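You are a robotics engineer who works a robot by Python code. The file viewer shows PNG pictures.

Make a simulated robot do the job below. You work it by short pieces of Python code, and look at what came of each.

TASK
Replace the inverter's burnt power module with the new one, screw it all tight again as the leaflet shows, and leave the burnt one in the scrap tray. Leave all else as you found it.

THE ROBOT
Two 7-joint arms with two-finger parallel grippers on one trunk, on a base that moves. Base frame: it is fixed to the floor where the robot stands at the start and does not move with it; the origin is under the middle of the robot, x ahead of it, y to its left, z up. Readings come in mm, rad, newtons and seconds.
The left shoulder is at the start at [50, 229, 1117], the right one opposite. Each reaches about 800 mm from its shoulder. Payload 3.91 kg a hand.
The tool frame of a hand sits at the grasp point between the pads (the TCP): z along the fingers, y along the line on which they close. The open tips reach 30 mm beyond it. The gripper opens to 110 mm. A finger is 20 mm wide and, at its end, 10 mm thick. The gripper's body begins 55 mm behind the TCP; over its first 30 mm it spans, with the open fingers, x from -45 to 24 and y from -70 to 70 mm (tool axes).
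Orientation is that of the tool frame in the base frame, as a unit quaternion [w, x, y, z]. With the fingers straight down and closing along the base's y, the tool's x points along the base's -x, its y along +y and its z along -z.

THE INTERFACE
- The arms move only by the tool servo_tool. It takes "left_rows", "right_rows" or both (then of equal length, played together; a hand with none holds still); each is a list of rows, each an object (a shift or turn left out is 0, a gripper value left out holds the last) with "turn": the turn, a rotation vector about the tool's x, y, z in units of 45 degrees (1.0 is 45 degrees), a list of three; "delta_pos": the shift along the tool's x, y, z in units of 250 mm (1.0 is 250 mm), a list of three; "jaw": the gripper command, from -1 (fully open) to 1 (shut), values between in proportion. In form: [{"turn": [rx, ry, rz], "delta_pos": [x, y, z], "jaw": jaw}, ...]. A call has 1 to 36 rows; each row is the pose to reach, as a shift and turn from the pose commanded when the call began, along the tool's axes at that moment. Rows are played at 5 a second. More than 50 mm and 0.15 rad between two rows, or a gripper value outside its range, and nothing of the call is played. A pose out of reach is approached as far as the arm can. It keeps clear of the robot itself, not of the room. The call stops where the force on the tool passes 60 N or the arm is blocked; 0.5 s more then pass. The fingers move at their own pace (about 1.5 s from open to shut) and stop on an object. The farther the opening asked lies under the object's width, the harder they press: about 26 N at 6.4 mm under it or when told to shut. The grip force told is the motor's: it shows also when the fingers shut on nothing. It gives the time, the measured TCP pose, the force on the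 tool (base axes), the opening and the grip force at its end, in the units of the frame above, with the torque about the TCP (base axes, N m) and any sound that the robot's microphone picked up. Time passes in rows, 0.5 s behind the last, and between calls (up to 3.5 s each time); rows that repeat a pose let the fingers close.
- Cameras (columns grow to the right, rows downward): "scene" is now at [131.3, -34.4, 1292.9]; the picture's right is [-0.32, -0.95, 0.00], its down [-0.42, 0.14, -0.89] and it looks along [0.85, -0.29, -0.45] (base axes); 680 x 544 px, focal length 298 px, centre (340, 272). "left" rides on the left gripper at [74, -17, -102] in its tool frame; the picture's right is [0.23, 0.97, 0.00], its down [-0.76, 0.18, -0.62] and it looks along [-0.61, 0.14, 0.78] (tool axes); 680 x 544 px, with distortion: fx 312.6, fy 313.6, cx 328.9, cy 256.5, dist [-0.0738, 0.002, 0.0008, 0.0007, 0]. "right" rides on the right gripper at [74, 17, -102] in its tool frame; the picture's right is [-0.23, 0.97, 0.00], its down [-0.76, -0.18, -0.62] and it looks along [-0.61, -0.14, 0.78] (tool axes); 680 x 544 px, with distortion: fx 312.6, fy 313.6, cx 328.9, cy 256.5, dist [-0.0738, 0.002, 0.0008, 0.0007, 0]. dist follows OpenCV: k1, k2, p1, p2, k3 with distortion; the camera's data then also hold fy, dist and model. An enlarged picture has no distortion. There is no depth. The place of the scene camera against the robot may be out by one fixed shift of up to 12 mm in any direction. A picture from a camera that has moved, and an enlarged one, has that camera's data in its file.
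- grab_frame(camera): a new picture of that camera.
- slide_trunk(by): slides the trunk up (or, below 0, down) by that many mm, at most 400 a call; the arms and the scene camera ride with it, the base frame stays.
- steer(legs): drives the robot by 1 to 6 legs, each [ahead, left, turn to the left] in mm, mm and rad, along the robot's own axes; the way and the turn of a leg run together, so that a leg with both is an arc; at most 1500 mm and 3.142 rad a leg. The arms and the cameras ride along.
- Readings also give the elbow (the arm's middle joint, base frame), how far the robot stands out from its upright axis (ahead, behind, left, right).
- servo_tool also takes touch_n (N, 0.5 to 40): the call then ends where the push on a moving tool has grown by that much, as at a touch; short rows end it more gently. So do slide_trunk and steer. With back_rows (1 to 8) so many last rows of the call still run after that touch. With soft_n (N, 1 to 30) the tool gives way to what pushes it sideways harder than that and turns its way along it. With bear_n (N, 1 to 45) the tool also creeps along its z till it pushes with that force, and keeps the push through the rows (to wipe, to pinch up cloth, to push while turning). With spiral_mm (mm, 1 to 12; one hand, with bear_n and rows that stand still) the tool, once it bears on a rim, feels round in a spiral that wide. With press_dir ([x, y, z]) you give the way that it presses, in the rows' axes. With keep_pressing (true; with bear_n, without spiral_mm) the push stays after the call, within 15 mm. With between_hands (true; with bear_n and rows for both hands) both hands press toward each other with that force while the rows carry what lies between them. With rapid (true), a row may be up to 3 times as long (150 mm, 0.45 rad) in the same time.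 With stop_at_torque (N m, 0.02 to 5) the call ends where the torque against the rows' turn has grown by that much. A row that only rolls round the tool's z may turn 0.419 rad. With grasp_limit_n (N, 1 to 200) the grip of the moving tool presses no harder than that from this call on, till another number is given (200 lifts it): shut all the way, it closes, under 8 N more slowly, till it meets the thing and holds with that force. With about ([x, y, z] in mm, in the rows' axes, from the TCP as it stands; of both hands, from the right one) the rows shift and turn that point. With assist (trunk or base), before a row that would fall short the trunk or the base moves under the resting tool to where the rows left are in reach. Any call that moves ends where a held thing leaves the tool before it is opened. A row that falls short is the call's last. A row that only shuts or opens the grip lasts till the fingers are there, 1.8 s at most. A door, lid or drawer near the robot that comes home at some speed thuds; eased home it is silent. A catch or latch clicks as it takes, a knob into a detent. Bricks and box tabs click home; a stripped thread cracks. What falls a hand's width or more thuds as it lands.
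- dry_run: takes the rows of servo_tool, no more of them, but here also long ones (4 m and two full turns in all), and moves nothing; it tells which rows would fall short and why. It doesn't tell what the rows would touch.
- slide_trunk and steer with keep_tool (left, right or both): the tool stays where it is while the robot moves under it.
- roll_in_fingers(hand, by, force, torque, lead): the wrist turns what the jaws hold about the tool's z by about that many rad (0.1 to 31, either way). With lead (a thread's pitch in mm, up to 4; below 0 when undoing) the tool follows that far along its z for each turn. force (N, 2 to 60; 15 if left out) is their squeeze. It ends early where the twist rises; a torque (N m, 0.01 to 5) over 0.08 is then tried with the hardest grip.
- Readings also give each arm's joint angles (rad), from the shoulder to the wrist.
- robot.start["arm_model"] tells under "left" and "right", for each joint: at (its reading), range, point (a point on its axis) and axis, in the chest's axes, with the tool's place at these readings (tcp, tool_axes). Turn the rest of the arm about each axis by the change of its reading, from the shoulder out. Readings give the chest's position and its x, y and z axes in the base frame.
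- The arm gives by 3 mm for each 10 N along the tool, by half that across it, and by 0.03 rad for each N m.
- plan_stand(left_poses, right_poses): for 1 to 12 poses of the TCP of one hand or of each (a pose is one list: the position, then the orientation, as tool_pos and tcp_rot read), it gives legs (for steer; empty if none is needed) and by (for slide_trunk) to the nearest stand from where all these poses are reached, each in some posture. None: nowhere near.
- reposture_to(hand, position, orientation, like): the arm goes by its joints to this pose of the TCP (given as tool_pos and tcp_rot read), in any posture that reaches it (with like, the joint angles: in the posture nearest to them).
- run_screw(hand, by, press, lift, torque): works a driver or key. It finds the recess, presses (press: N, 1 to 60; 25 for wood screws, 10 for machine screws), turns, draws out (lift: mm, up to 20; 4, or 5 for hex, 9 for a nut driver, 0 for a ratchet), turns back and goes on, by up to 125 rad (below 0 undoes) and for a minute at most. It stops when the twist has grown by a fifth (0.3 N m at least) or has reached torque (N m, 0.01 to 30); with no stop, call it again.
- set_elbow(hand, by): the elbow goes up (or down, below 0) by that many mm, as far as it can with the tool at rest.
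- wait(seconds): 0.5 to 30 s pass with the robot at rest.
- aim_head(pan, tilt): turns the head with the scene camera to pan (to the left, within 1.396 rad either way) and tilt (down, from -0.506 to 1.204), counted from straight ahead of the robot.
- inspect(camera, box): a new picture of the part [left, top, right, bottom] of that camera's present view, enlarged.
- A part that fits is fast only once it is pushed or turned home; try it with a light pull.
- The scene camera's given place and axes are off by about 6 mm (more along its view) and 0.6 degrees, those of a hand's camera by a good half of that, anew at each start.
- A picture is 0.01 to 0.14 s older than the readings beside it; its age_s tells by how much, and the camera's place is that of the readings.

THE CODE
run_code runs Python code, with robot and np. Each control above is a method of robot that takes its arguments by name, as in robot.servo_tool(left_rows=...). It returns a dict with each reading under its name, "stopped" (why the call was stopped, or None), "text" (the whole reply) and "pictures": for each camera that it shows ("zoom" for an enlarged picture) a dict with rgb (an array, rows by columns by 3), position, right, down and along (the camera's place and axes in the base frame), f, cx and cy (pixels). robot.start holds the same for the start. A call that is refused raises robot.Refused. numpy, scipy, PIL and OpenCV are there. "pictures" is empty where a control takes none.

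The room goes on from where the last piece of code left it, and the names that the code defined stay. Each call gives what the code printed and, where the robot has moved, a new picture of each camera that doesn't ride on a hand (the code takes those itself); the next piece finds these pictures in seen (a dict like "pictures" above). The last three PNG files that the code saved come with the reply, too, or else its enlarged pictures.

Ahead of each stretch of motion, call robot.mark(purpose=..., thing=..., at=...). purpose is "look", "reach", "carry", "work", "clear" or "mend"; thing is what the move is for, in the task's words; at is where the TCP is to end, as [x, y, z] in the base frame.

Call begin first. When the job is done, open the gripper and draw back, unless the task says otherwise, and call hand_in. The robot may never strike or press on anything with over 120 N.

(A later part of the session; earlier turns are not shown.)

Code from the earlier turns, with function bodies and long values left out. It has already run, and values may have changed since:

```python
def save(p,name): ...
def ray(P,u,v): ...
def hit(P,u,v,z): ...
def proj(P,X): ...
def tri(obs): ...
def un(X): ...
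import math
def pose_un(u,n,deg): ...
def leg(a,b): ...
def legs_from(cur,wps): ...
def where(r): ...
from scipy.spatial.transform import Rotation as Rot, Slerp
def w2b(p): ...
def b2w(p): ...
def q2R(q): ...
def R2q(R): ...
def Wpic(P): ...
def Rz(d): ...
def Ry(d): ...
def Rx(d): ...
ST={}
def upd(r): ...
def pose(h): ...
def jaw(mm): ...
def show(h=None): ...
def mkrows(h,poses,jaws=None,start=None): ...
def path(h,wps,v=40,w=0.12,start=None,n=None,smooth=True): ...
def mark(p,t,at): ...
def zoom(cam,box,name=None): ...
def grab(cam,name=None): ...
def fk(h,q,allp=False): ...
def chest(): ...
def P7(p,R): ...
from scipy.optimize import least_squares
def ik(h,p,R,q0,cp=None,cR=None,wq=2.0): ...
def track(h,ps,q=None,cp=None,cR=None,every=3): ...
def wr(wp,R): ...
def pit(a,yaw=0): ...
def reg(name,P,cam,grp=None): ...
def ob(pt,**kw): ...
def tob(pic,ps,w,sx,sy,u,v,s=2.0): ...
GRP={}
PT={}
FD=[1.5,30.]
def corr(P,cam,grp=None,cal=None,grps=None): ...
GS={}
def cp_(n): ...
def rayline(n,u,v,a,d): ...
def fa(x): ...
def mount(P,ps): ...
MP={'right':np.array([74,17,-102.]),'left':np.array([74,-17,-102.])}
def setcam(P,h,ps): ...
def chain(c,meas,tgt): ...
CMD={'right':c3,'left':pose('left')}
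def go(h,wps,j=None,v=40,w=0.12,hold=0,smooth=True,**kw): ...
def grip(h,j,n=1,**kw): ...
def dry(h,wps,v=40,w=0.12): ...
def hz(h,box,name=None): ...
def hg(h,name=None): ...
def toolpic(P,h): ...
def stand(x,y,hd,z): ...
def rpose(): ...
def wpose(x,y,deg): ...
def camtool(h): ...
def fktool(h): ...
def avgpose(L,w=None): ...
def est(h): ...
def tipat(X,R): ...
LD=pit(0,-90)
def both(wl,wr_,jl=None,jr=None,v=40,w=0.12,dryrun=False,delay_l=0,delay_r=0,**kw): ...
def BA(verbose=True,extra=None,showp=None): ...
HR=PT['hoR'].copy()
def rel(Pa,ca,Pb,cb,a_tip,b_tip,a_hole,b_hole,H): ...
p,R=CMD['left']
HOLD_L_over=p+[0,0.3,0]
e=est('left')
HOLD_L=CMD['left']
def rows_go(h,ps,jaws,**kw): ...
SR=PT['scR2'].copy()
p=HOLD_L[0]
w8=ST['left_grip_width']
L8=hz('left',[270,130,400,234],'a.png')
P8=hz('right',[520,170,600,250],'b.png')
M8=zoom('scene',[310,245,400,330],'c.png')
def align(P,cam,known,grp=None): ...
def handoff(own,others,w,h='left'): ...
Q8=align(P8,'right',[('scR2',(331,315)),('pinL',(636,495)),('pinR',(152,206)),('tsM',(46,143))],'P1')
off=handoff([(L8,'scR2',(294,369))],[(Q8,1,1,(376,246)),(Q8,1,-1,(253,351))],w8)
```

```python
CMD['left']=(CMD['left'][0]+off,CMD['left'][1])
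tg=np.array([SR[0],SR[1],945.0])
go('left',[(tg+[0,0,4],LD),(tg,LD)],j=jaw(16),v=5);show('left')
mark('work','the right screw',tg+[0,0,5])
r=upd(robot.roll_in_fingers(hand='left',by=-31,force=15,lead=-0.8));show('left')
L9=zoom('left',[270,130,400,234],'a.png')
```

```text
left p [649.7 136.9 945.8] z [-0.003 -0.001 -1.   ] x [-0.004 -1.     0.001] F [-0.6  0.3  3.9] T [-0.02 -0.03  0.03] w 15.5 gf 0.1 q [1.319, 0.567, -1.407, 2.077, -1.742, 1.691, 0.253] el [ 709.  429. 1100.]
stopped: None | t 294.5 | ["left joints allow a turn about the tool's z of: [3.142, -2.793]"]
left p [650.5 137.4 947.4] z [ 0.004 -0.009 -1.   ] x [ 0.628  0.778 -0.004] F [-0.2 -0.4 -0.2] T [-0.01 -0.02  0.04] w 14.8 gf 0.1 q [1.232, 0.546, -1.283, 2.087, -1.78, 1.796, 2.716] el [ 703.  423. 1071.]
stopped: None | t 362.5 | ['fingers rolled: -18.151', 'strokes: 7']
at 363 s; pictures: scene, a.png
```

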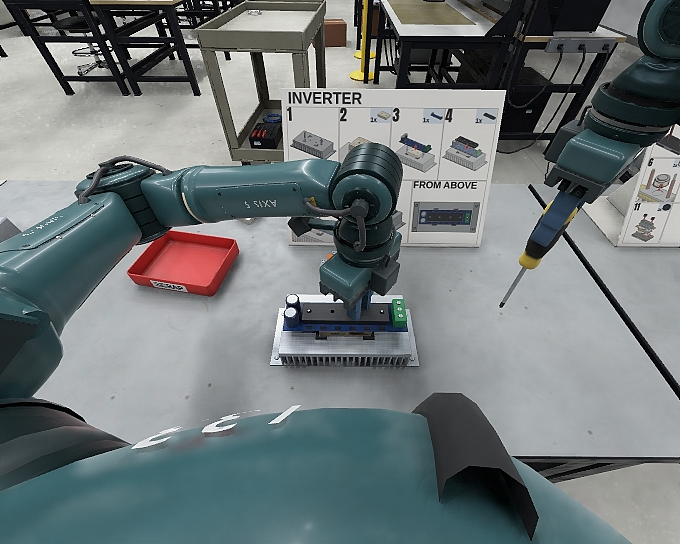

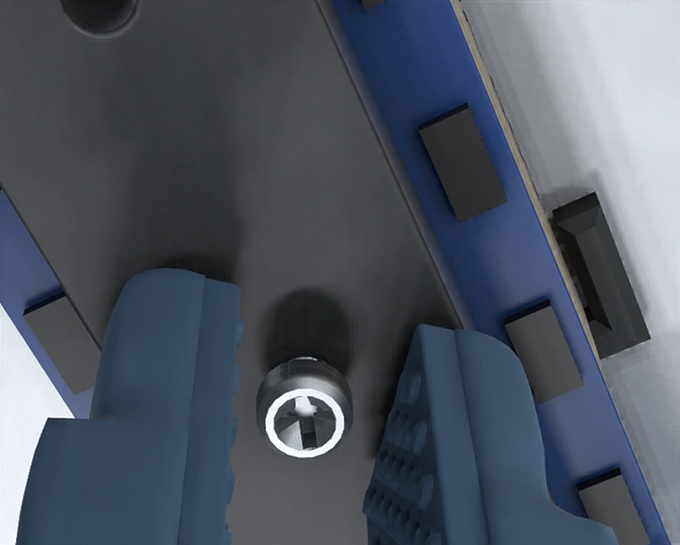

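```python
r=upd(robot.roll_in_fingers(hand='left',by=-31,force=15,lead=-0.8));show('left')
L10=zoom('left',[270,130,400,234],'a.png')
```

```text
left p [648.9 136.7 952.8] z [ 0.006 -0.005 -1.   ] x [0.625 0.781 0.   ] F [-0.5  0.1 -0.6] T [ 0.05  0.02 -0.02] w 8.0 gf 19.5 q [1.257, 0.548, -1.292, 2.087, -1.759, 1.792, 2.723] el [ 701.  428. 1078.]
stopped: it has come off its thread and is still held | t 377.3 | ['fingers rolled: -3.142', 'strokes: 2', 'stopped: it has come off its thread and is still held']
at 377 s; pictures: scene, a.png
```

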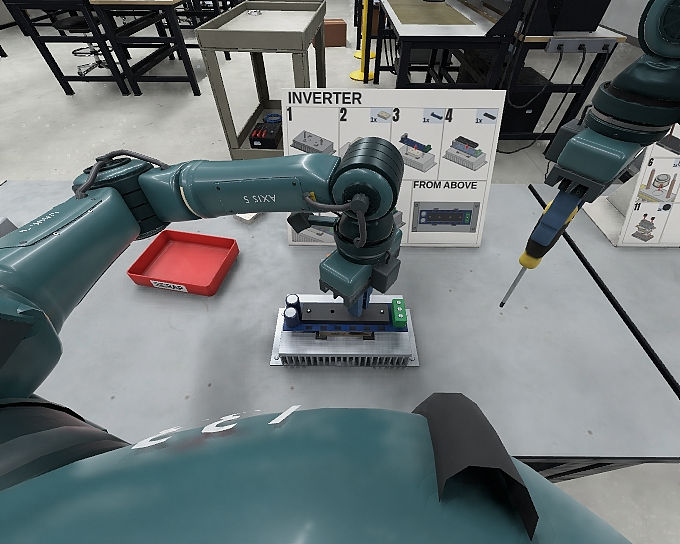

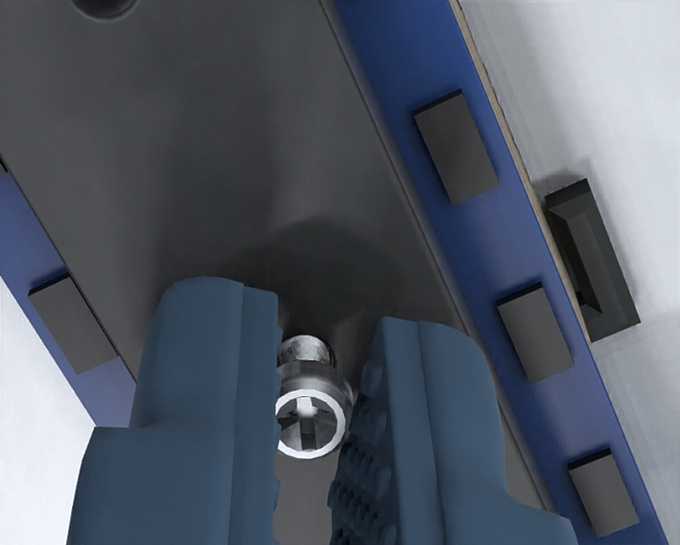

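```python
CMD['left']=est('left');p,R=CMD['left'];print(p,R[:,2])
yaw=math.degrees(math.atan2(R[1,0],R[0,0]))
mark('carry','the right screw',[HR[0],HR[1],908])
go('left',[(p+[0,0,20],R),(p+[0,0,42],pit(0,yaw))],v=12)
go('left',[([700,137,1003],pit(0,yaw-50)),([795,137,972],pit(0,-80)),([HR[0],HR[1]-1,930],LD)],v=30,w=0.14);show('left')
L11=hz('left',[270,110,400,214],'a.png');M11=zoom('scene',[315,240,375,288],'c.png');M11['hd']=-20
```

```text
[649.291 136.633 952.623] [ 0.006 -0.006 -1.   ]
left p [812.4 138.6 931.7] z [ 0.002 -0.004 -1.   ] x [ 0.001 -1.     0.004] F [ 0.1 -1.2  0. ] T [-0.01 -0.01  0.01] w 8.0 gf 19.5 q [1.391, 0.546, -1.428, 1.513, -1.73, 1.607, -0.271] el [ 710.  423. 1113.]
stopped: None | t 383.1 | ["left joints allow a turn about the tool's z of: [2.618, -3.316]"]
at 383 s; pictures: scene, a.png, c.png
```

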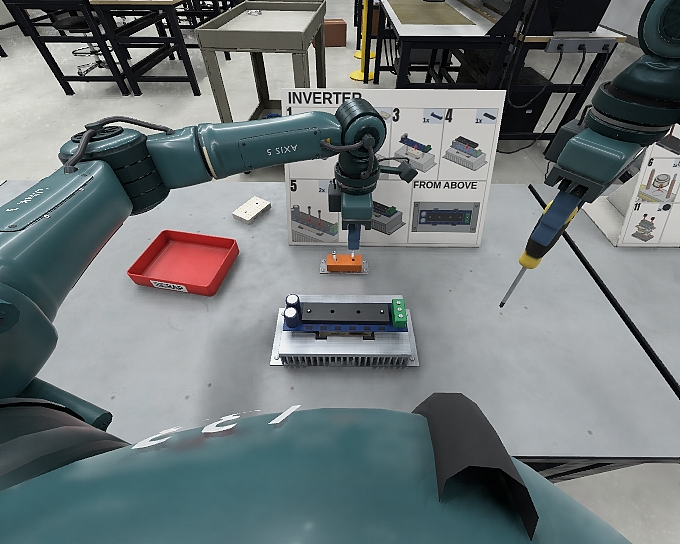

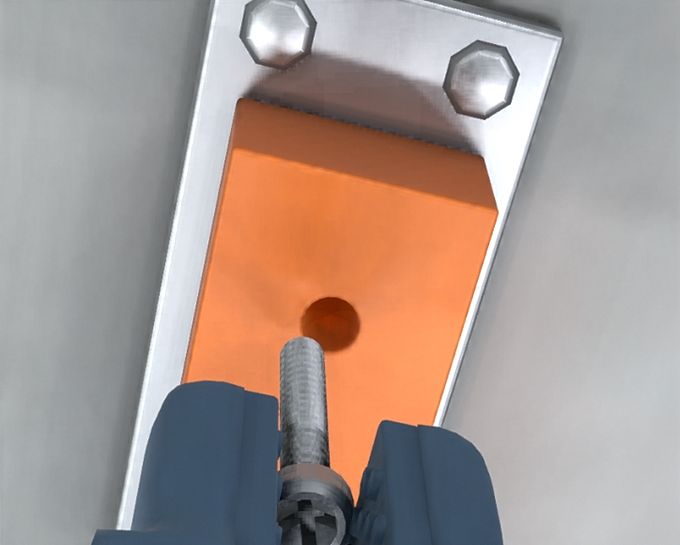

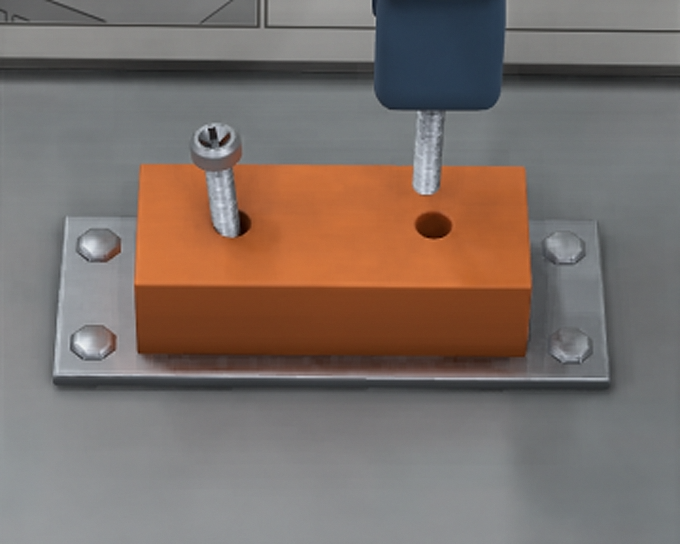

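```python
d=rel(L11,'left',M11,'scene',(302,359),(426,186),(330,324),(433,225),HR)
p,R=CMD['left'];over=p-d+[0,0,2.2]
go('left',[(over,R)],v=6,hold=1)
L12=hz('left',[270,110,400,214],'a.png');M12=zoom('scene',[315,240,375,288],'c.png');show('left')
```

```text
tip-hole [2.82 1.56 7.18] miss [0.13, 0.13] shifts [2.5 2.3 0.7] [ 0.2 -0.2  0.2]
left p [808.4 136.5 927.2] z [ 0.002 -0.004 -1.   ] x [ 0.001 -1.     0.004] F [ 0.1  0.8 -0.2] T [-0.04 -0.01 -0.01] w 8.0 gf 19.3 q [1.382, 0.543, -1.433, 1.522, -1.737, 1.599, -0.257] el [ 712.  421. 1112.]
stopped: None | t 383.8 | ["left joints allow a turn about the tool's z of: [2.618, -3.316]"]
at 384 s; pictures: scene, a.png, c.png
```

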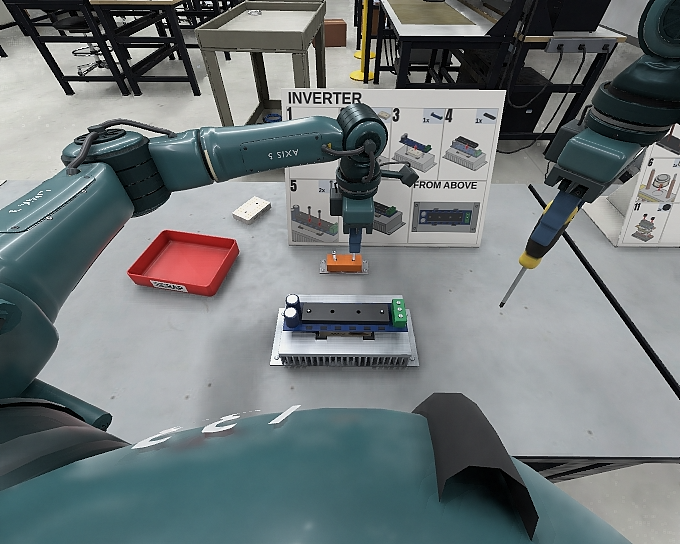

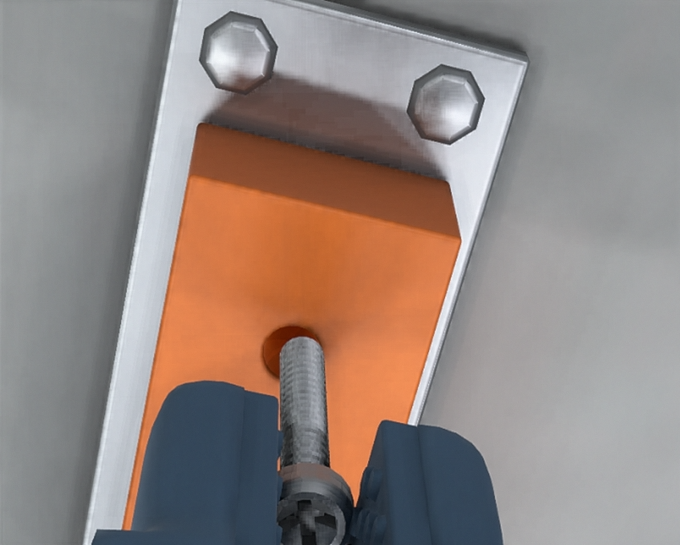

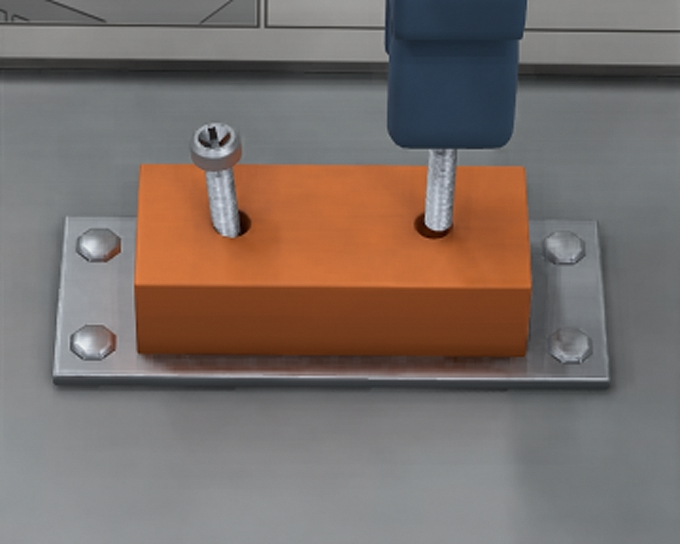

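```python
M12['hd']=-20
d=rel(L12,'left',M12,'scene',(302,359),(439,222),(293,353),(433,225),HR)
p,R=CMD['left'];q=p-[0.8*d[0],0.8*d[1],0]
go('left',[(q+[0,0,-0.5],R),(q+[0,0,-22],R)],v=2.5,touch_n=2.5);show('left')
HOLD_R=CMD['left'];print(HOLD_R[0])
M13=zoom('scene',[315,240,375,288],'c.png')
```

```text
tip-hole [-1.04 -0.73  2.1 ] miss [0.28, 0.28] shifts [1.5 1.7 0.6] [ 0.2 -0.2  0.2]
left p [807.5 136.2 907.5] z [ 0.002 -0.004 -1.   ] x [ 0.003 -1.     0.004] F [0.9 0.  0.6] T [0.   0.02 0.02] w 8.0 gf 19.2 q [1.351, 0.538, -1.449, 1.508, -1.763, 1.564, -0.262] el [ 711.  420. 1102.]
stopped: stopped in row 11 (left hand): the force on the tool changed by as much as was asked; the commanded pose now lies on the row's line, as far along as the tool got | t 386.6 | ["left joints allow a turn about the tool's z of: [2.618, -3.316]", "stopped in row 11 (left hand): the force on the tool changed by as much as was asked; the commanded pose now lies on the row's line, as far along as the tool got"]
[808.249 136.206 906.88 ]
at 387 s; pictures: scene, c.png
```

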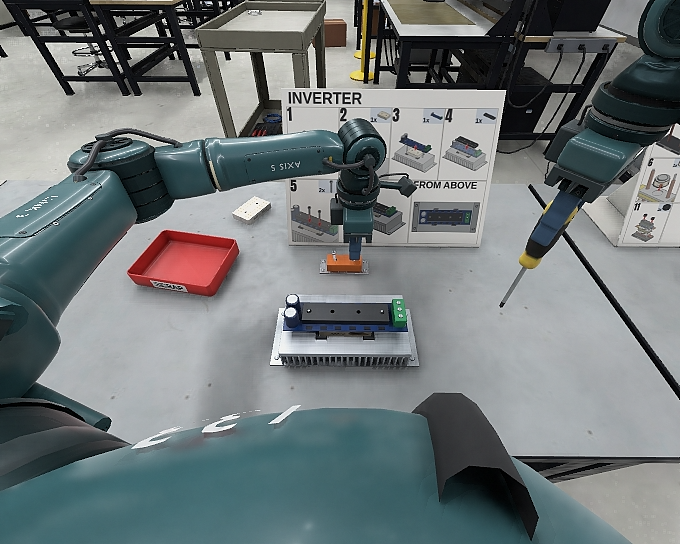

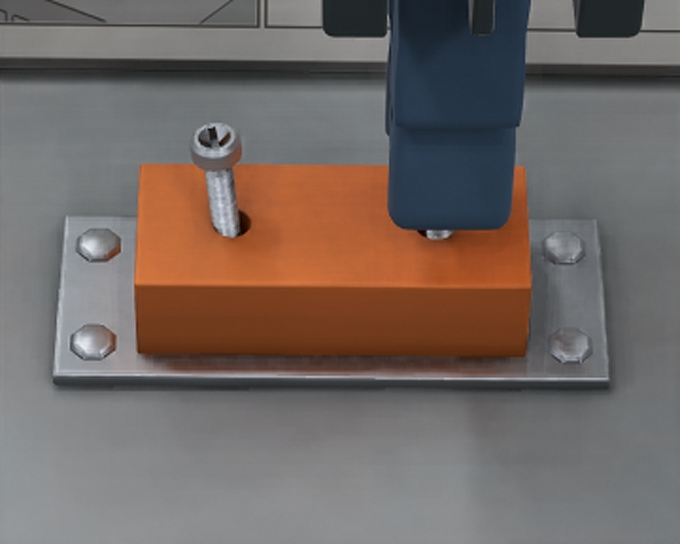

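```python
mark('clear','the right screw',HOLD_R[0]+[0,0,30])
grip('left',jaw(18))
C0=(PT['pinL']+PT['pinR'])/2;print(C0)
p=HOLD_R[0]
mark('reach','the pressure bar',[C0[0],C0[1],938])
ps=path('left',[(p+[0,0,25],LD),([770,142,975],LD),([665,155,975],LD),([C0[0],C0[1],955],LD)],30,start=CMD['left']);ps+=[ps[-1]]
rows_go('left',ps,[jaw(18)]*2+[jaw(44)]*(len(ps)-2));show('left')
w14=ST['left_grip_width']
L14=hz('left',[200,40,480,264],'a.png');P14=hz('right',[500,150,650,300],'b.png');M14=zoom('scene',[280,255,410,359],'c.png');M14['hd']=-20
```

```text
[649.949 156.216 916.844]
left p [649.6 155.2 955.5] z [-0.003 -0.005 -1.   ] x [ 0.001 -1.     0.005] F [ 0.4 -0.5 -0.5] T [0.01 0.04 0.  ] w 43.8 gf 0.1 q [1.37, 0.634, -1.405, 2.131, -1.681, 1.691, 0.255] el [ 706.  448. 1110.]
stopped: None | t 389.8 | ["left joints allow a turn about the tool's z of: [3.142, -2.793]"]
at 390 s; pictures: scene, a.png, b.png, c.png
```

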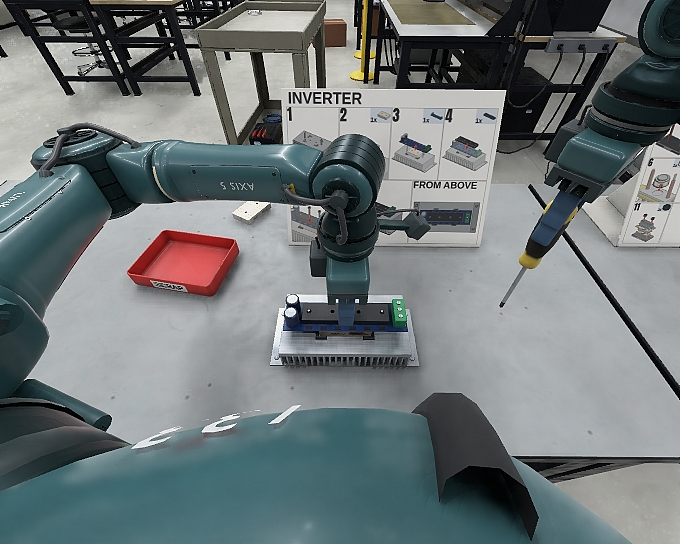

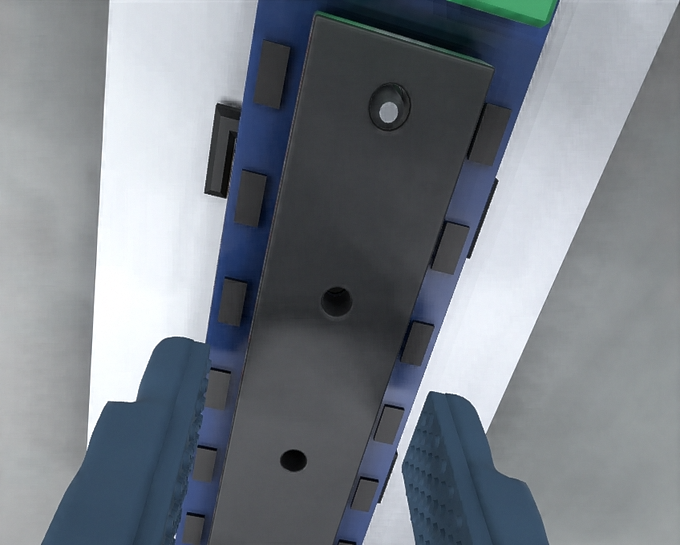

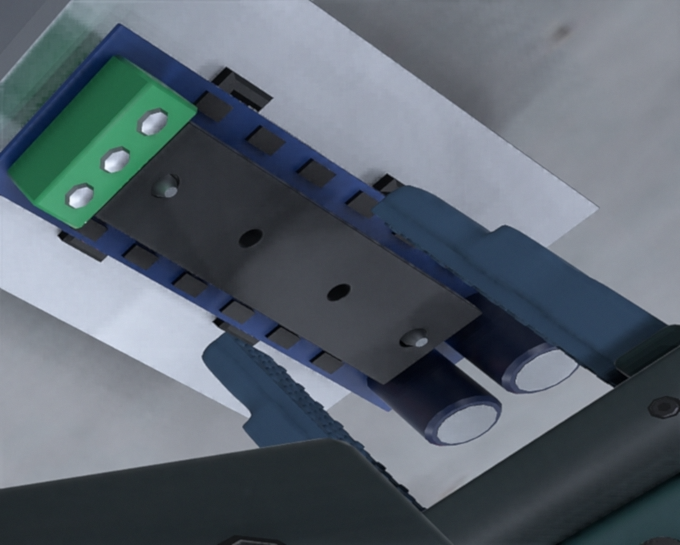

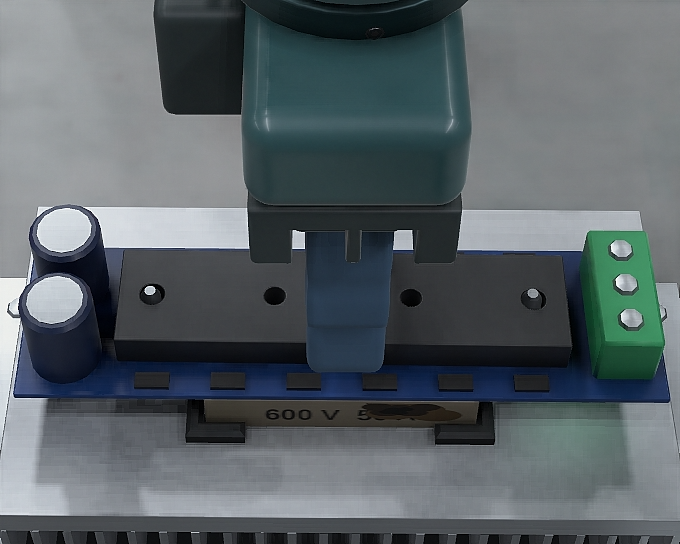

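```python
reg('L14',L14,'left','L14');GS['L14']=[3,3,3,1,1,1];reg('P14',P14,'right','P1');reg('M14',M14,'scene','M14');GS['M14']=GS['J']
ob('bhR',L14=(337,302),P14=(250,238),M14=(410,298));ob('bhL',L14=(293,460),P14=(338,292),M14=(274,296))
ob('pinR',L14=(388,113),P14=(171,191),M14=(533,294));ob('pinL',P14=(421,341),M14=(150,290));ob('tsM',P14=(116,160),M14=(625,284));ob('skFL',P14=(599,209))
ob('capF',P14=(549,369),M14=(55,296));ob('capB',P14=(467,423),M14=(64,229))
BA(showp=['bhL','bhR','pinL','pinR','barFL','barBL']);print(GRP['L14'])
Q=cp_('P14');off=handoff([(L14,'bhR',(337,302)),(L14,'bhL',(293,460)),(L14,'pinR',(388,113))],[(Q,1,1,(372,210)),(Q,1,-1,(228,333))],w14)
```

```text
{'scene': array([-3.274,  2.734, -3.916,  3.506, -0.388, -3.406, -2.405, -4.234,  1.402]), 'left': array([ 1.582,  2.346,  1.091, -0.404,  1.86 , -0.546]), 'right': array([-1.179, -0.54 , -3.395, -1.472,  0.193,  2.542])} [ 0.914 29.672] cost 74.0 n 637
sd [1.8 1.8 1.5 2.2 2.4 2.2 1.5 2.2 2.9 3.1 2.5 2.1 0.4 0.5 0.7 2.2 2.  1.9 0.3 0.4 0.6]
bhL [650.2 176.1 914.3] [0.3 0.6 0.7]
bhR [649.8 136.  914.5] [0.3 0.5 0.7]
pinL [650.  212.3 916.8] [0.3 0.5 0.6]
pinR [649.7 100.4 917.1] [0.3 0.4 0.5]
barFL [634.1 221.8 914.1] [0.3 0.5 0.7]
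barBL [665.4 222.2 914.2] [0.4 0.5 0.7]
  res ('pcbFR', 'Z2') [-3.003 -1.796]
  res ('pcbFR', 'R1s') [1.912 2.177]
  res ('capF', 'P14') [-2.068  0.995]
  res ('R1f', -1, 1) [0.052 2.25 ]
  res ('P2', 1, 1) [-2.574 -0.751]
[-0.179 -0.466  0.029  0.406 -0.457  0.344]
hand off [ 0.47 -0.62  1.08] res [-0.3 -0.2  0.  -0.4 -0.2 -0.2 -0.1  0.3 -0.8 -0.4  0.2 -0.3  0.5]
at 390 s; pictures: none, as the robot has not moved
```

```python
CMD['left']=(CMD['left'][0]+off,CMD['left'][1])
C0=np.array([649.9,156.2,0])
BAR_G=np.array([649.9,156.2,938.5])
go('left',[(BAR_G,LD)],v=8,hold=1);show('left')
grip('left',1,2,grasp_limit_n=18);show('left')
LB0=hz('left',[200,40,480,264],'a.png')
mark('carry','the pressure bar',[752,283,876])
go('left',[(BAR_G+[0,0,22],LD)],v=6,touch_n=8);show('left')
LB1=hz('left',[200,40,480,264],'b.png');PB1=hz('right',[500,150,650,300],'c.png')
```

```text
left p [650.  157.1 938. ] z [-0.005 -0.004 -1.   ] x [-0.001 -1.     0.004] F [-0.9  0.4  0.5] T [ 0.   -0.01  0.  ] w 43.8 gf 0.0 q [1.337, 0.641, -1.431, 2.131, -1.728, 1.663, 0.248] el [ 706.  452. 1103.]
stopped: None | t 391.0 | ["left joints allow a turn about the tool's z of: [3.142, -2.793]"]
left p [650.  157.1 938. ] z [-0.003 -0.005 -1.   ] x [-0.001 -1.     0.005] F [-0.1 -0.4  0.1] T [-0.   -0.02  0.01] w 31.3 gf 16.3 q [1.337, 0.641, -1.431, 2.131, -1.728, 1.663, 0.248] el [ 706.  452. 1103.]
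stopped: None | t 392.2 | ["left joints allow a turn about the tool's z of: [3.142, -2.793]"]
left p [650.  157.  957.1] z [-0.005 -0.004 -1.   ] x [-0.001 -1.     0.004] F [ 0.3  0.8 -1.2] T [ 0.01  0.01 -0.01] w 31.3 gf 16.2 q [1.374, 0.635, -1.398, 2.135, -1.672, 1.698, 0.255] el [ 708.  449. 1109.]
stopped: None | t 393.8 | ["left joints allow a turn about the tool's z of: [3.142, -2.793]"]
at 394 s; pictures: scene, a.png, b.png, c.png
```

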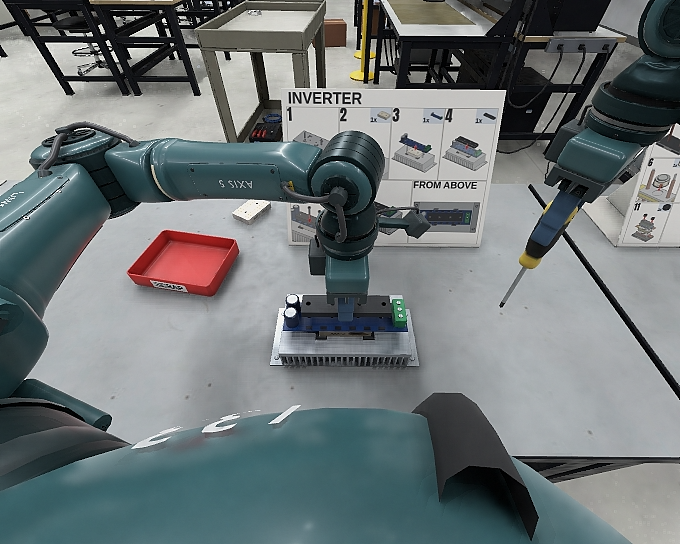

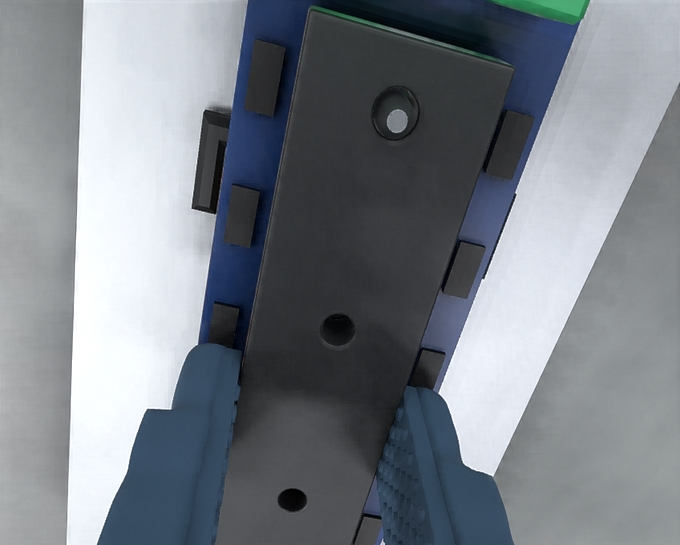

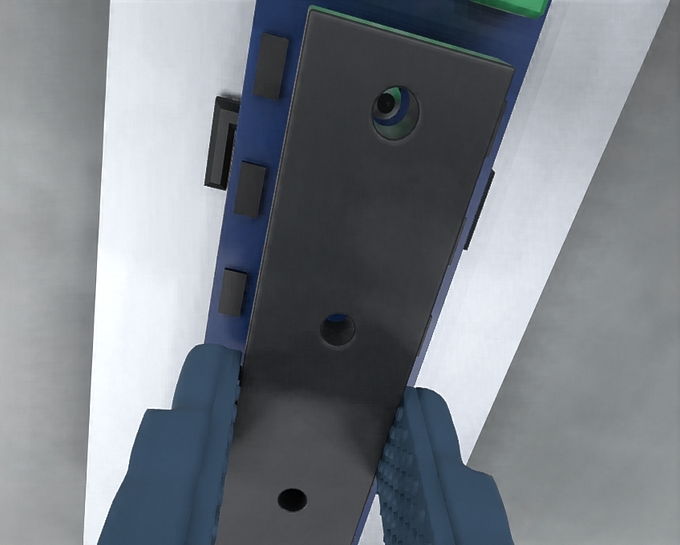

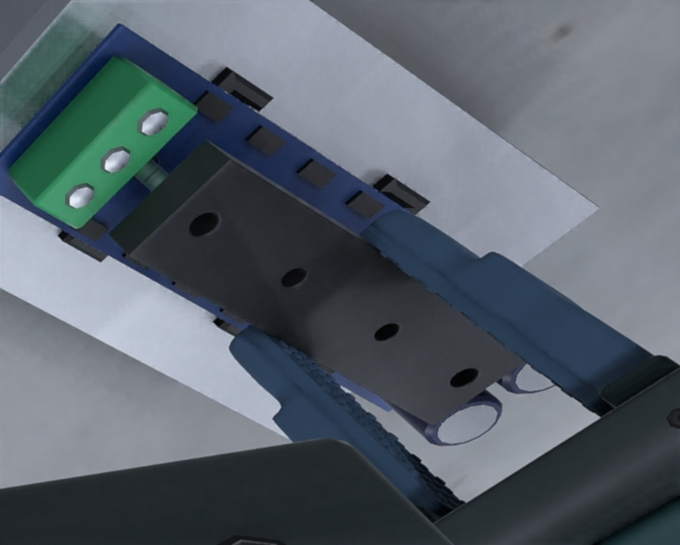

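```python
SP=np.array([752,283,0.])
go('left',[([655,158,985],LD),([735,240,980],LD),([752,283,930],LD),([752,283,885],LD)],v=30)
go('left',[([752,283,872],LD)],v=3,touch_n=3);show('left');BAR_P=CMD['left'][0].copy();print(BAR_P)
MB=zoom('scene',[235,235,375,347],'a.png')
```

```text
left p [754.3 285.  874.7] z [ 0.002 -0.001 -1.   ] x [-0.001 -1.     0.001] F [-0.3 -0.3 -0.3] T [ 0.01  0.06 -0.02] w 31.3 gf 16.2 q [1.203, 1.035, -1.44, 1.97, -1.819, 1.47, -0.286] el [ 652.  566. 1100.]
stopped: stopped in row 7 (left hand): the force on the tool changed by as much as was asked; the commanded pose now lies on the row's line, as far along as the tool got | t 398.2 | ["left joints allow a turn about the tool's z of: [2.618, -3.316]", "stopped in row 7 (left hand): the force on the tool changed by as much as was asked; the commanded pose now lies on the row's line, as far along as the tool got"]
[752.    283.    874.414]
at 398 s; pictures: scene, a.png
```

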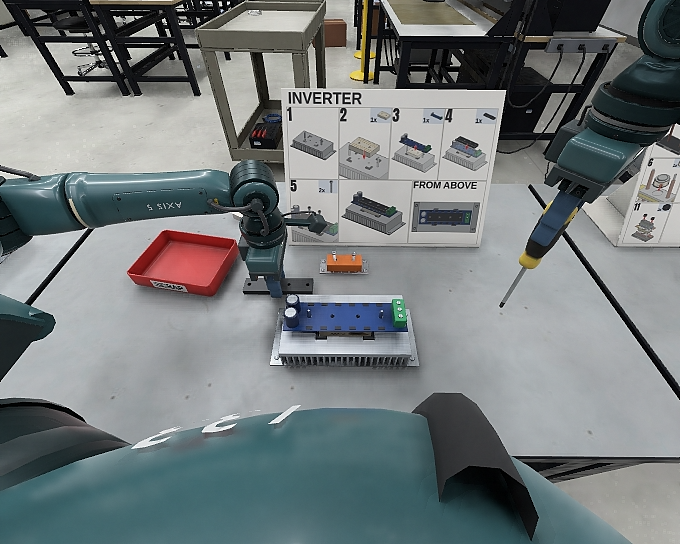

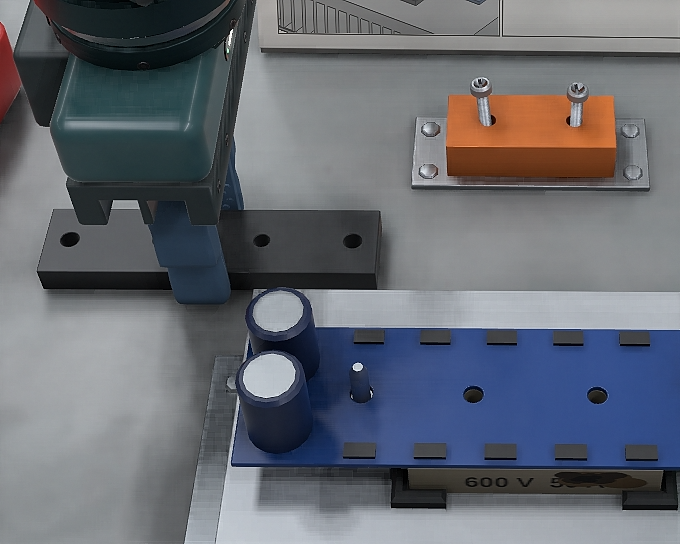

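```python
mark('clear','the pressure bar',BAR_P+[0,0,40])
grip('left',jaw(42))
PCB_G=np.array([649.9,210.5,928.5])
mark('reach','the circuit board',PCB_G)
ps=path('left',[(BAR_P+[0,0,30],LD),([745,275,965],LD),([690,215,985],LD),([652,210.5,975],LD),([649.9,210.5,945],LD)],28,start=CMD['left']);ps+=[ps[-1]]
rows_go('left',ps,[jaw(42)]*2+[jaw(66)]*(len(ps)-2));show('left')
w15=ST['left_grip_width']
L15=hz('left',[180,20,500,276],'a.png');P15=hz('right',[500,150,650,300],'b.png');M15=zoom('scene',[235,255,410,375],'c.png');M15['hd']=-20
```

```text
left p [650.1 213.1 946.1] z [ 0.002 -0.001 -1.   ] x [-0.001 -1.     0.001] F [ 0.3  0.6 -1. ] T [-0.01  0.02  0.  ] w 66.1 gf 0.0 q [1.309, 0.834, -1.388, 2.269, -1.714, 1.672, 0.188] el [ 686.  510. 1109.]
stopped: None | t 401.5 | ["left joints allow a turn about the tool's z of: [3.142, -2.793]"]
at 402 s; pictures: scene, a.png, b.png, c.png
```

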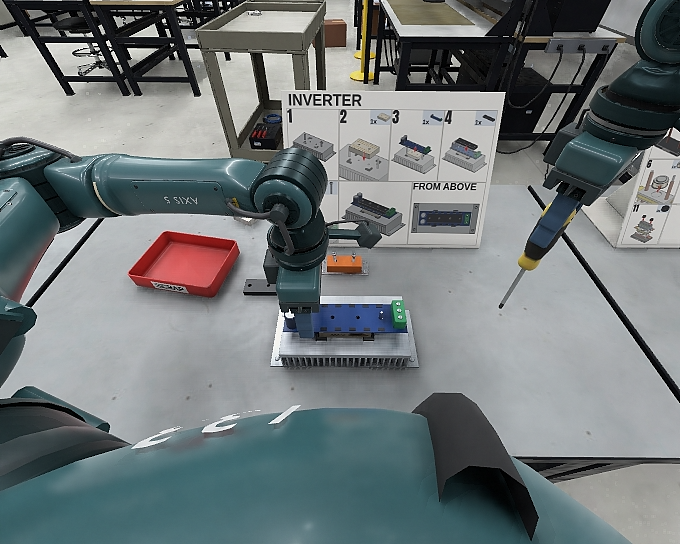

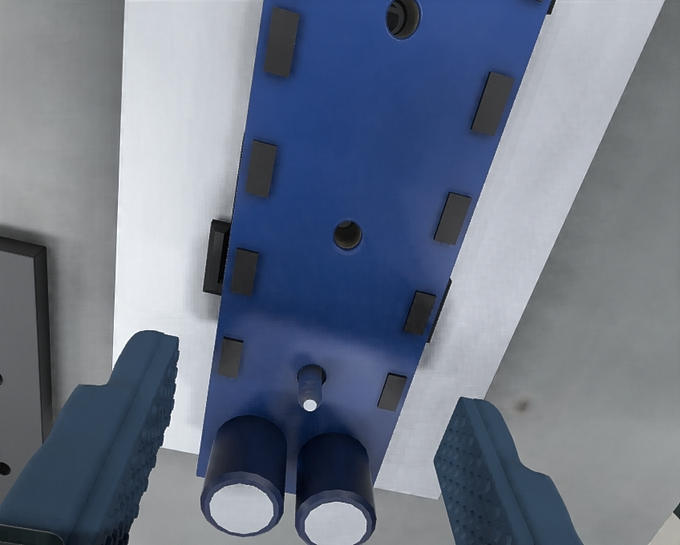

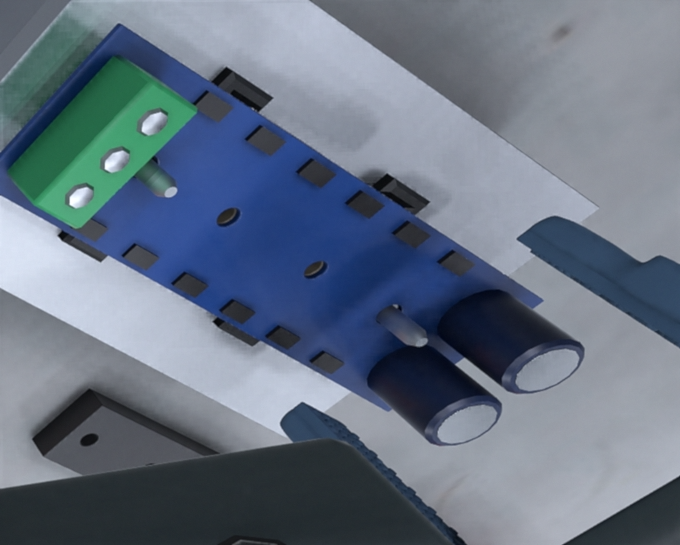

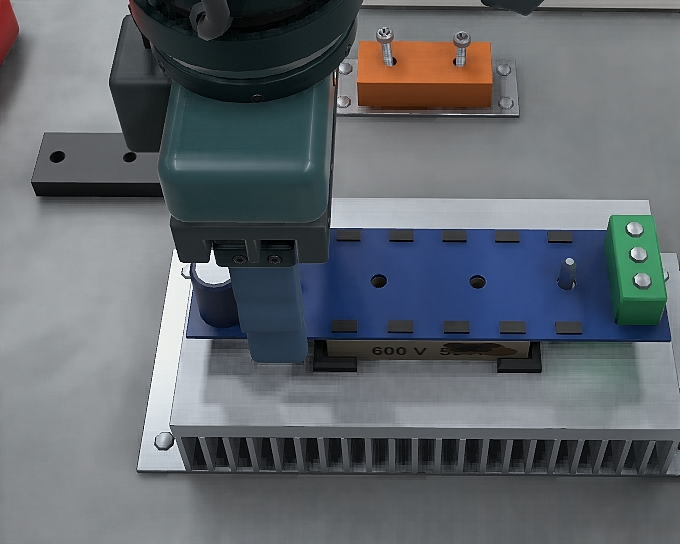

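```python
Q=corr(P15,'right','P1')
print('pcb holes',hit(Q,228,217,902.5),hit(Q,315,269,902.5))
off=handoff([(L15,'pinL',(310,405)),(L15,'capB',(240,508)),(L15,[650.1,176.2,902.4],(347,234))],[(Q,1,1,(517,238)),(Q,1,-1,(303,402))],w15)
CMD['left']=(CMD['left'][0]+off,CMD['left'][1])
go('left',[(PCB_G,LD)],v=8,hold=1);show('left')
grip('left',1,2,grasp_limit_n=20);show('left')
LP0=hz('left',[180,20,500,276],'a.png');PP0=hz('right',[500,150,650,300]);MP0=zoom('scene',[270,270,420,390])
mark('carry','the circuit board',[752,337,878])
go('left',[(PCB_G+[0,0,8],LD),(PCB_G+[0,0,24],LD)],v=5,touch_n=8);show('left')
LP1=hz('left',[180,20,500,276],'b.png');PP1=hz('right',[500,150,650,300],'c.png')
```

```text
pcb holes [649.559 136.315 902.5  ] [649.493 176.043 902.5  ]
hand off [-1.24  2.01  1.08] res [ 0.  -0.6  0.4  0.3 -0.7  0.2 -0.2  0.6 -0.3 -0.4 -0.6  1.   0.5]
left p [651.  209.7 927.3] z [ 0.  0. -1.] x [-0.001 -1.     0.   ] F [-0.3 -0.1  0.5] T [ 0.03 -0.02  0.  ] w 66.1 gf 0.0 q [1.274, 0.827, -1.415, 2.246, -1.768, 1.644, 0.175] el [ 683.  508. 1100.]
stopped: None | t 402.9 | ["left joints allow a turn about the tool's z of: [3.142, -2.793]"]
left p [650.8 209.  928. ] z [-0.004 -0.002 -1.   ] x [-0.001 -1.     0.002] F [-1.9  0.2  0.8] T [-0.04  0.05  0.05] w 51.8 gf 18.1 q [1.272, 0.827, -1.414, 2.246, -1.765, 1.642, 0.171] el [ 683.  508. 1100.]
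stopped: None | t 404.1 | ["left joints allow a turn about the tool's z of: [3.142, -2.793]"]
left p [652.3 208.4 951.7] z [-0.003 -0.001 -1.   ] x [-0.001 -1.     0.001] F [-0.1 -0.3 -1.3] T [ 0.06  0.03 -0.01] w 51.8 gf 17.9 q [1.318, 0.822, -1.374, 2.251, -1.696, 1.686, 0.18] el [ 687.  503. 1108.]
stopped: None | t 405.9 | ["left joints allow a turn about the tool's z of: [3.142, -2.793]"]
at 406 s; pictures: scene, a.png, b.png, c.png
```

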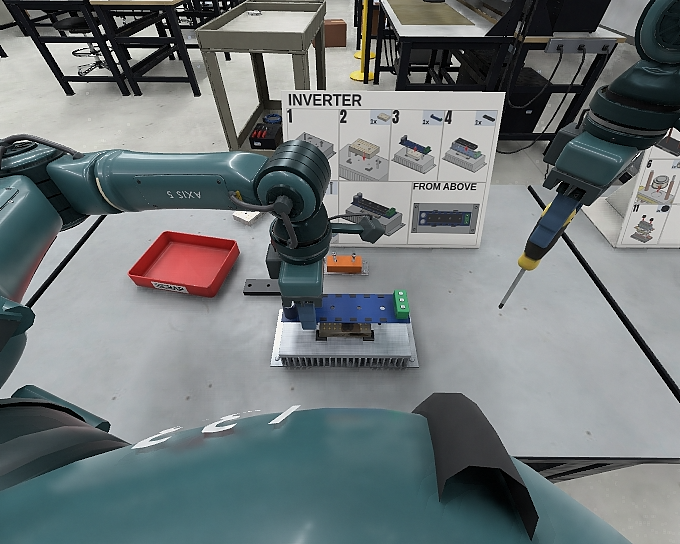

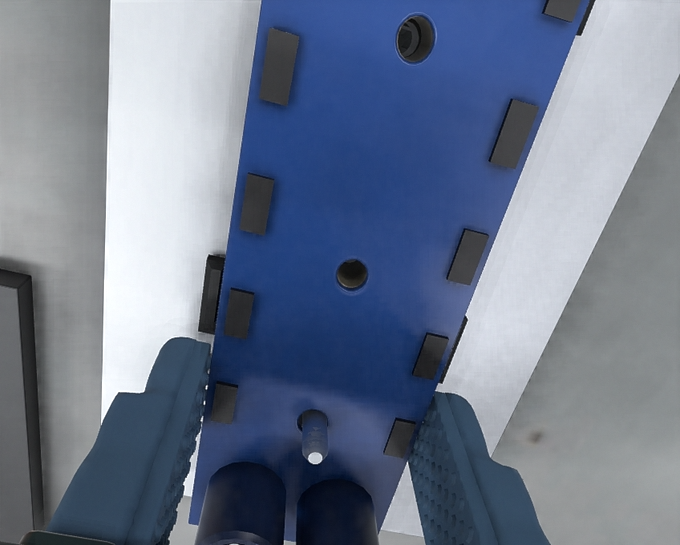

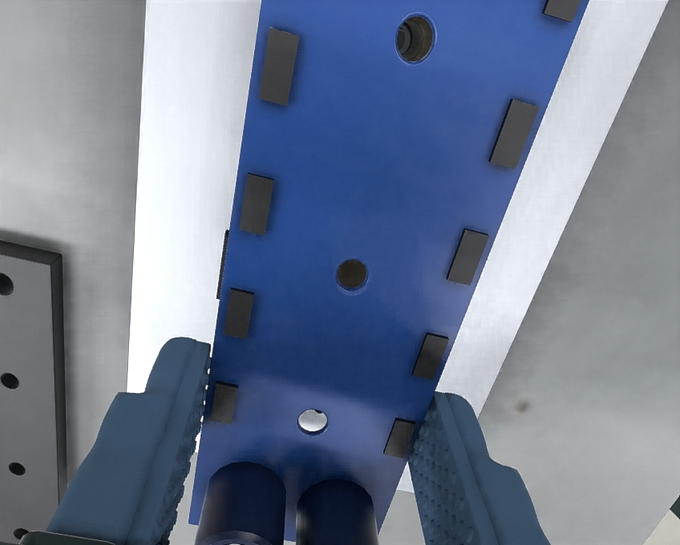

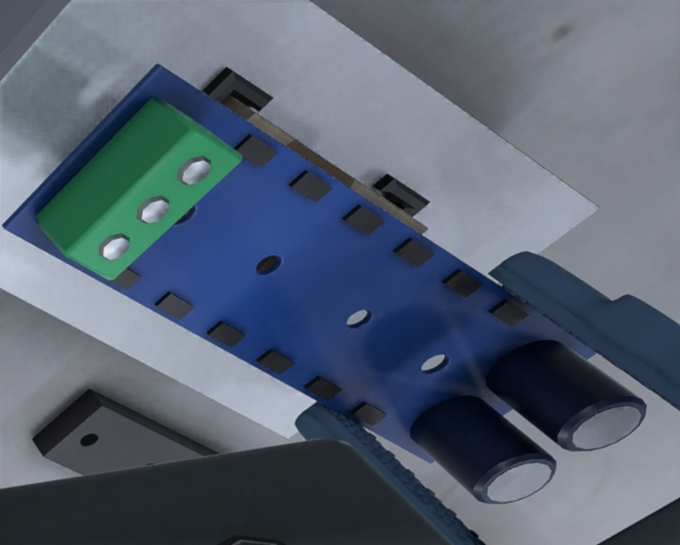

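```python
Q=corr(PP1,'right','P1');print('bar hole',hit(Q,89,439,852),hit(corr(M15,'scene','M14'),57,157,852))
go('left',[([660,218,968],LD),([745,325,962],LD),([752,338,930],LD),([752,338,890],LD)],v=25)
go('left',[([752,338,876],LD)],v=3,touch_n=2.5);show('left');PCB_P=CMD['left'][0].copy();print(PCB_P)
MP=zoom('scene',[215,240,415,400],'a.png');LP2=hz('left',[180,20,500,276],'b.png')
```

```text
bar hole [753.022 225.853 852.   ] [751.709 338.778 852.   ]
left p [753.8 336.4 878.3] z [-0.003 -0.001 -1.   ] x [-0.001 -1.     0.001] F [ 0.3 -0.5  0.2] T [ 0.   -0.03  0.  ] w 51.8 gf 17.9 q [1.134, 1.19, -1.374, 2.009, -1.803, 1.45, -0.407] el [ 618.  604. 1114.]
stopped: stopped in row 6 (left hand): the force on the tool changed by as much as was asked; the commanded pose now lies on the row's line, as far along as the tool got | t 410.4 | ["left joints allow a turn about the tool's z of: [2.618, -3.316]", "stopped in row 6 (left hand): the force on the tool changed by as much as was asked; the commanded pose now lies on the row's line, as far along as the tool got"]
[752.    338.    878.543]
Traceback (most recent call last):
  File "code74", line 4, in <module>
    MP=zoom('scene',[215,240,415,400],'a.png');LP2=hz('left',[180,20,500,276],'b.png')
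                                                   ~~^^^^^^^^^^^^^^^^^^^^^^^^^^^^^^^^^
  File "code30", line 14, in hz
    def hz(h,box,name=None): return setcam(zoom(h,box,name),h,CMD[h])
                                    ~~~~~~^^^^^^^^^^^^^^^^^^^^^^^^^^^
  File "code29", line 5, in setcam
    p,R=ps;P['rep']=P.get('rep',P['position']);P['position']=p+R@MP[h];P['right'],P['down'],P['along']=(R@MR[h]).T;return P
                                                                 ~~^^^
KeyError: 'left'
at 410 s; pictures: scene, a.png, b.png
```

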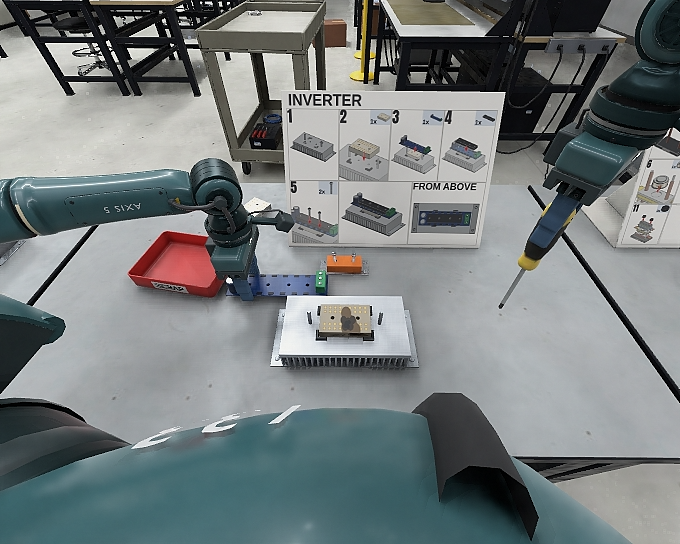

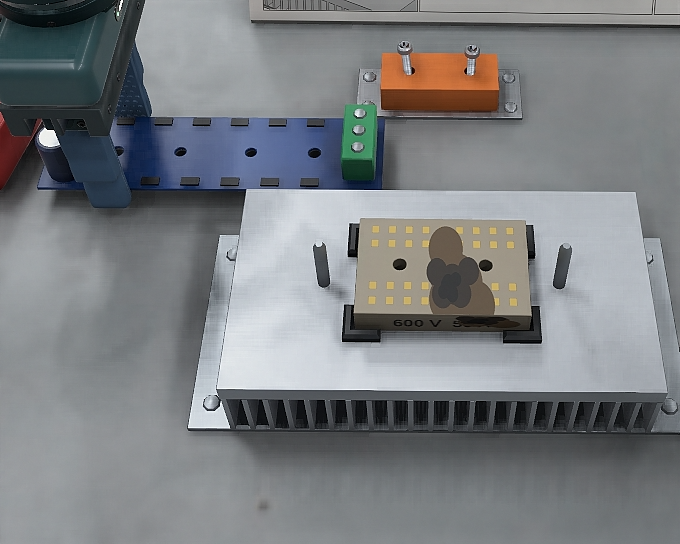

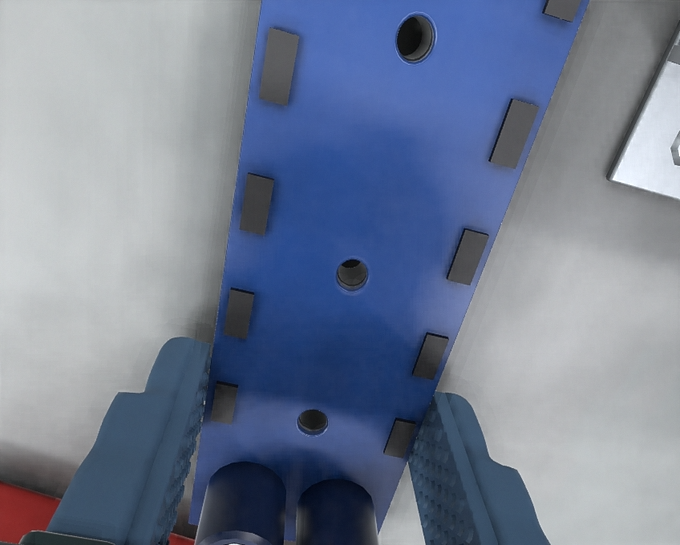

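```python
MPs=MP;MP={'right':np.array([74,17,-102.]),'left':np.array([74,-17,-102.])}
mark('clear','the circuit board',PCB_P+[0,0,45])
grip('left',jaw(66))
MOD_G=np.array([649.9,156.2,922.])
mark('reach','the burnt module',MOD_G)
ps=path('left',[(PCB_P+[0,0,45],LD),([735,305,965],LD),([660,170,970],LD),([649.9,156.2,945],LD)],30,start=CMD['left']);ps+=[ps[-1]]
rows_go('left',ps,[jaw(66)]*len(ps));show('left')
w16=ST['left_grip_width']
L16=hz('left',[180,20,500,276],'a.png');P16=hz('right',[500,150,650,300],'b.png');M16=zoom('scene',[215,240,415,400],'c.png');M16['hd']=-20
```

```text
left p [652.8 152.7 946.3] z [-0.002  0.001 -1.   ] x [-0.001 -1.    -0.001] F [ 0.7  0.5 -0.1] T [ 0.01 -0.01  0.  ] w 65.8 gf 0.1 q [1.297, 0.621, -1.37, 2.115, -1.74, 1.717, 0.237] el [ 705.  446. 1097.]
stopped: None | t 413.6 | ["left joints allow a turn about the tool's z of: [3.142, -2.793]"]
at 414 s; pictures: scene, a.png, b.png, c.png
```

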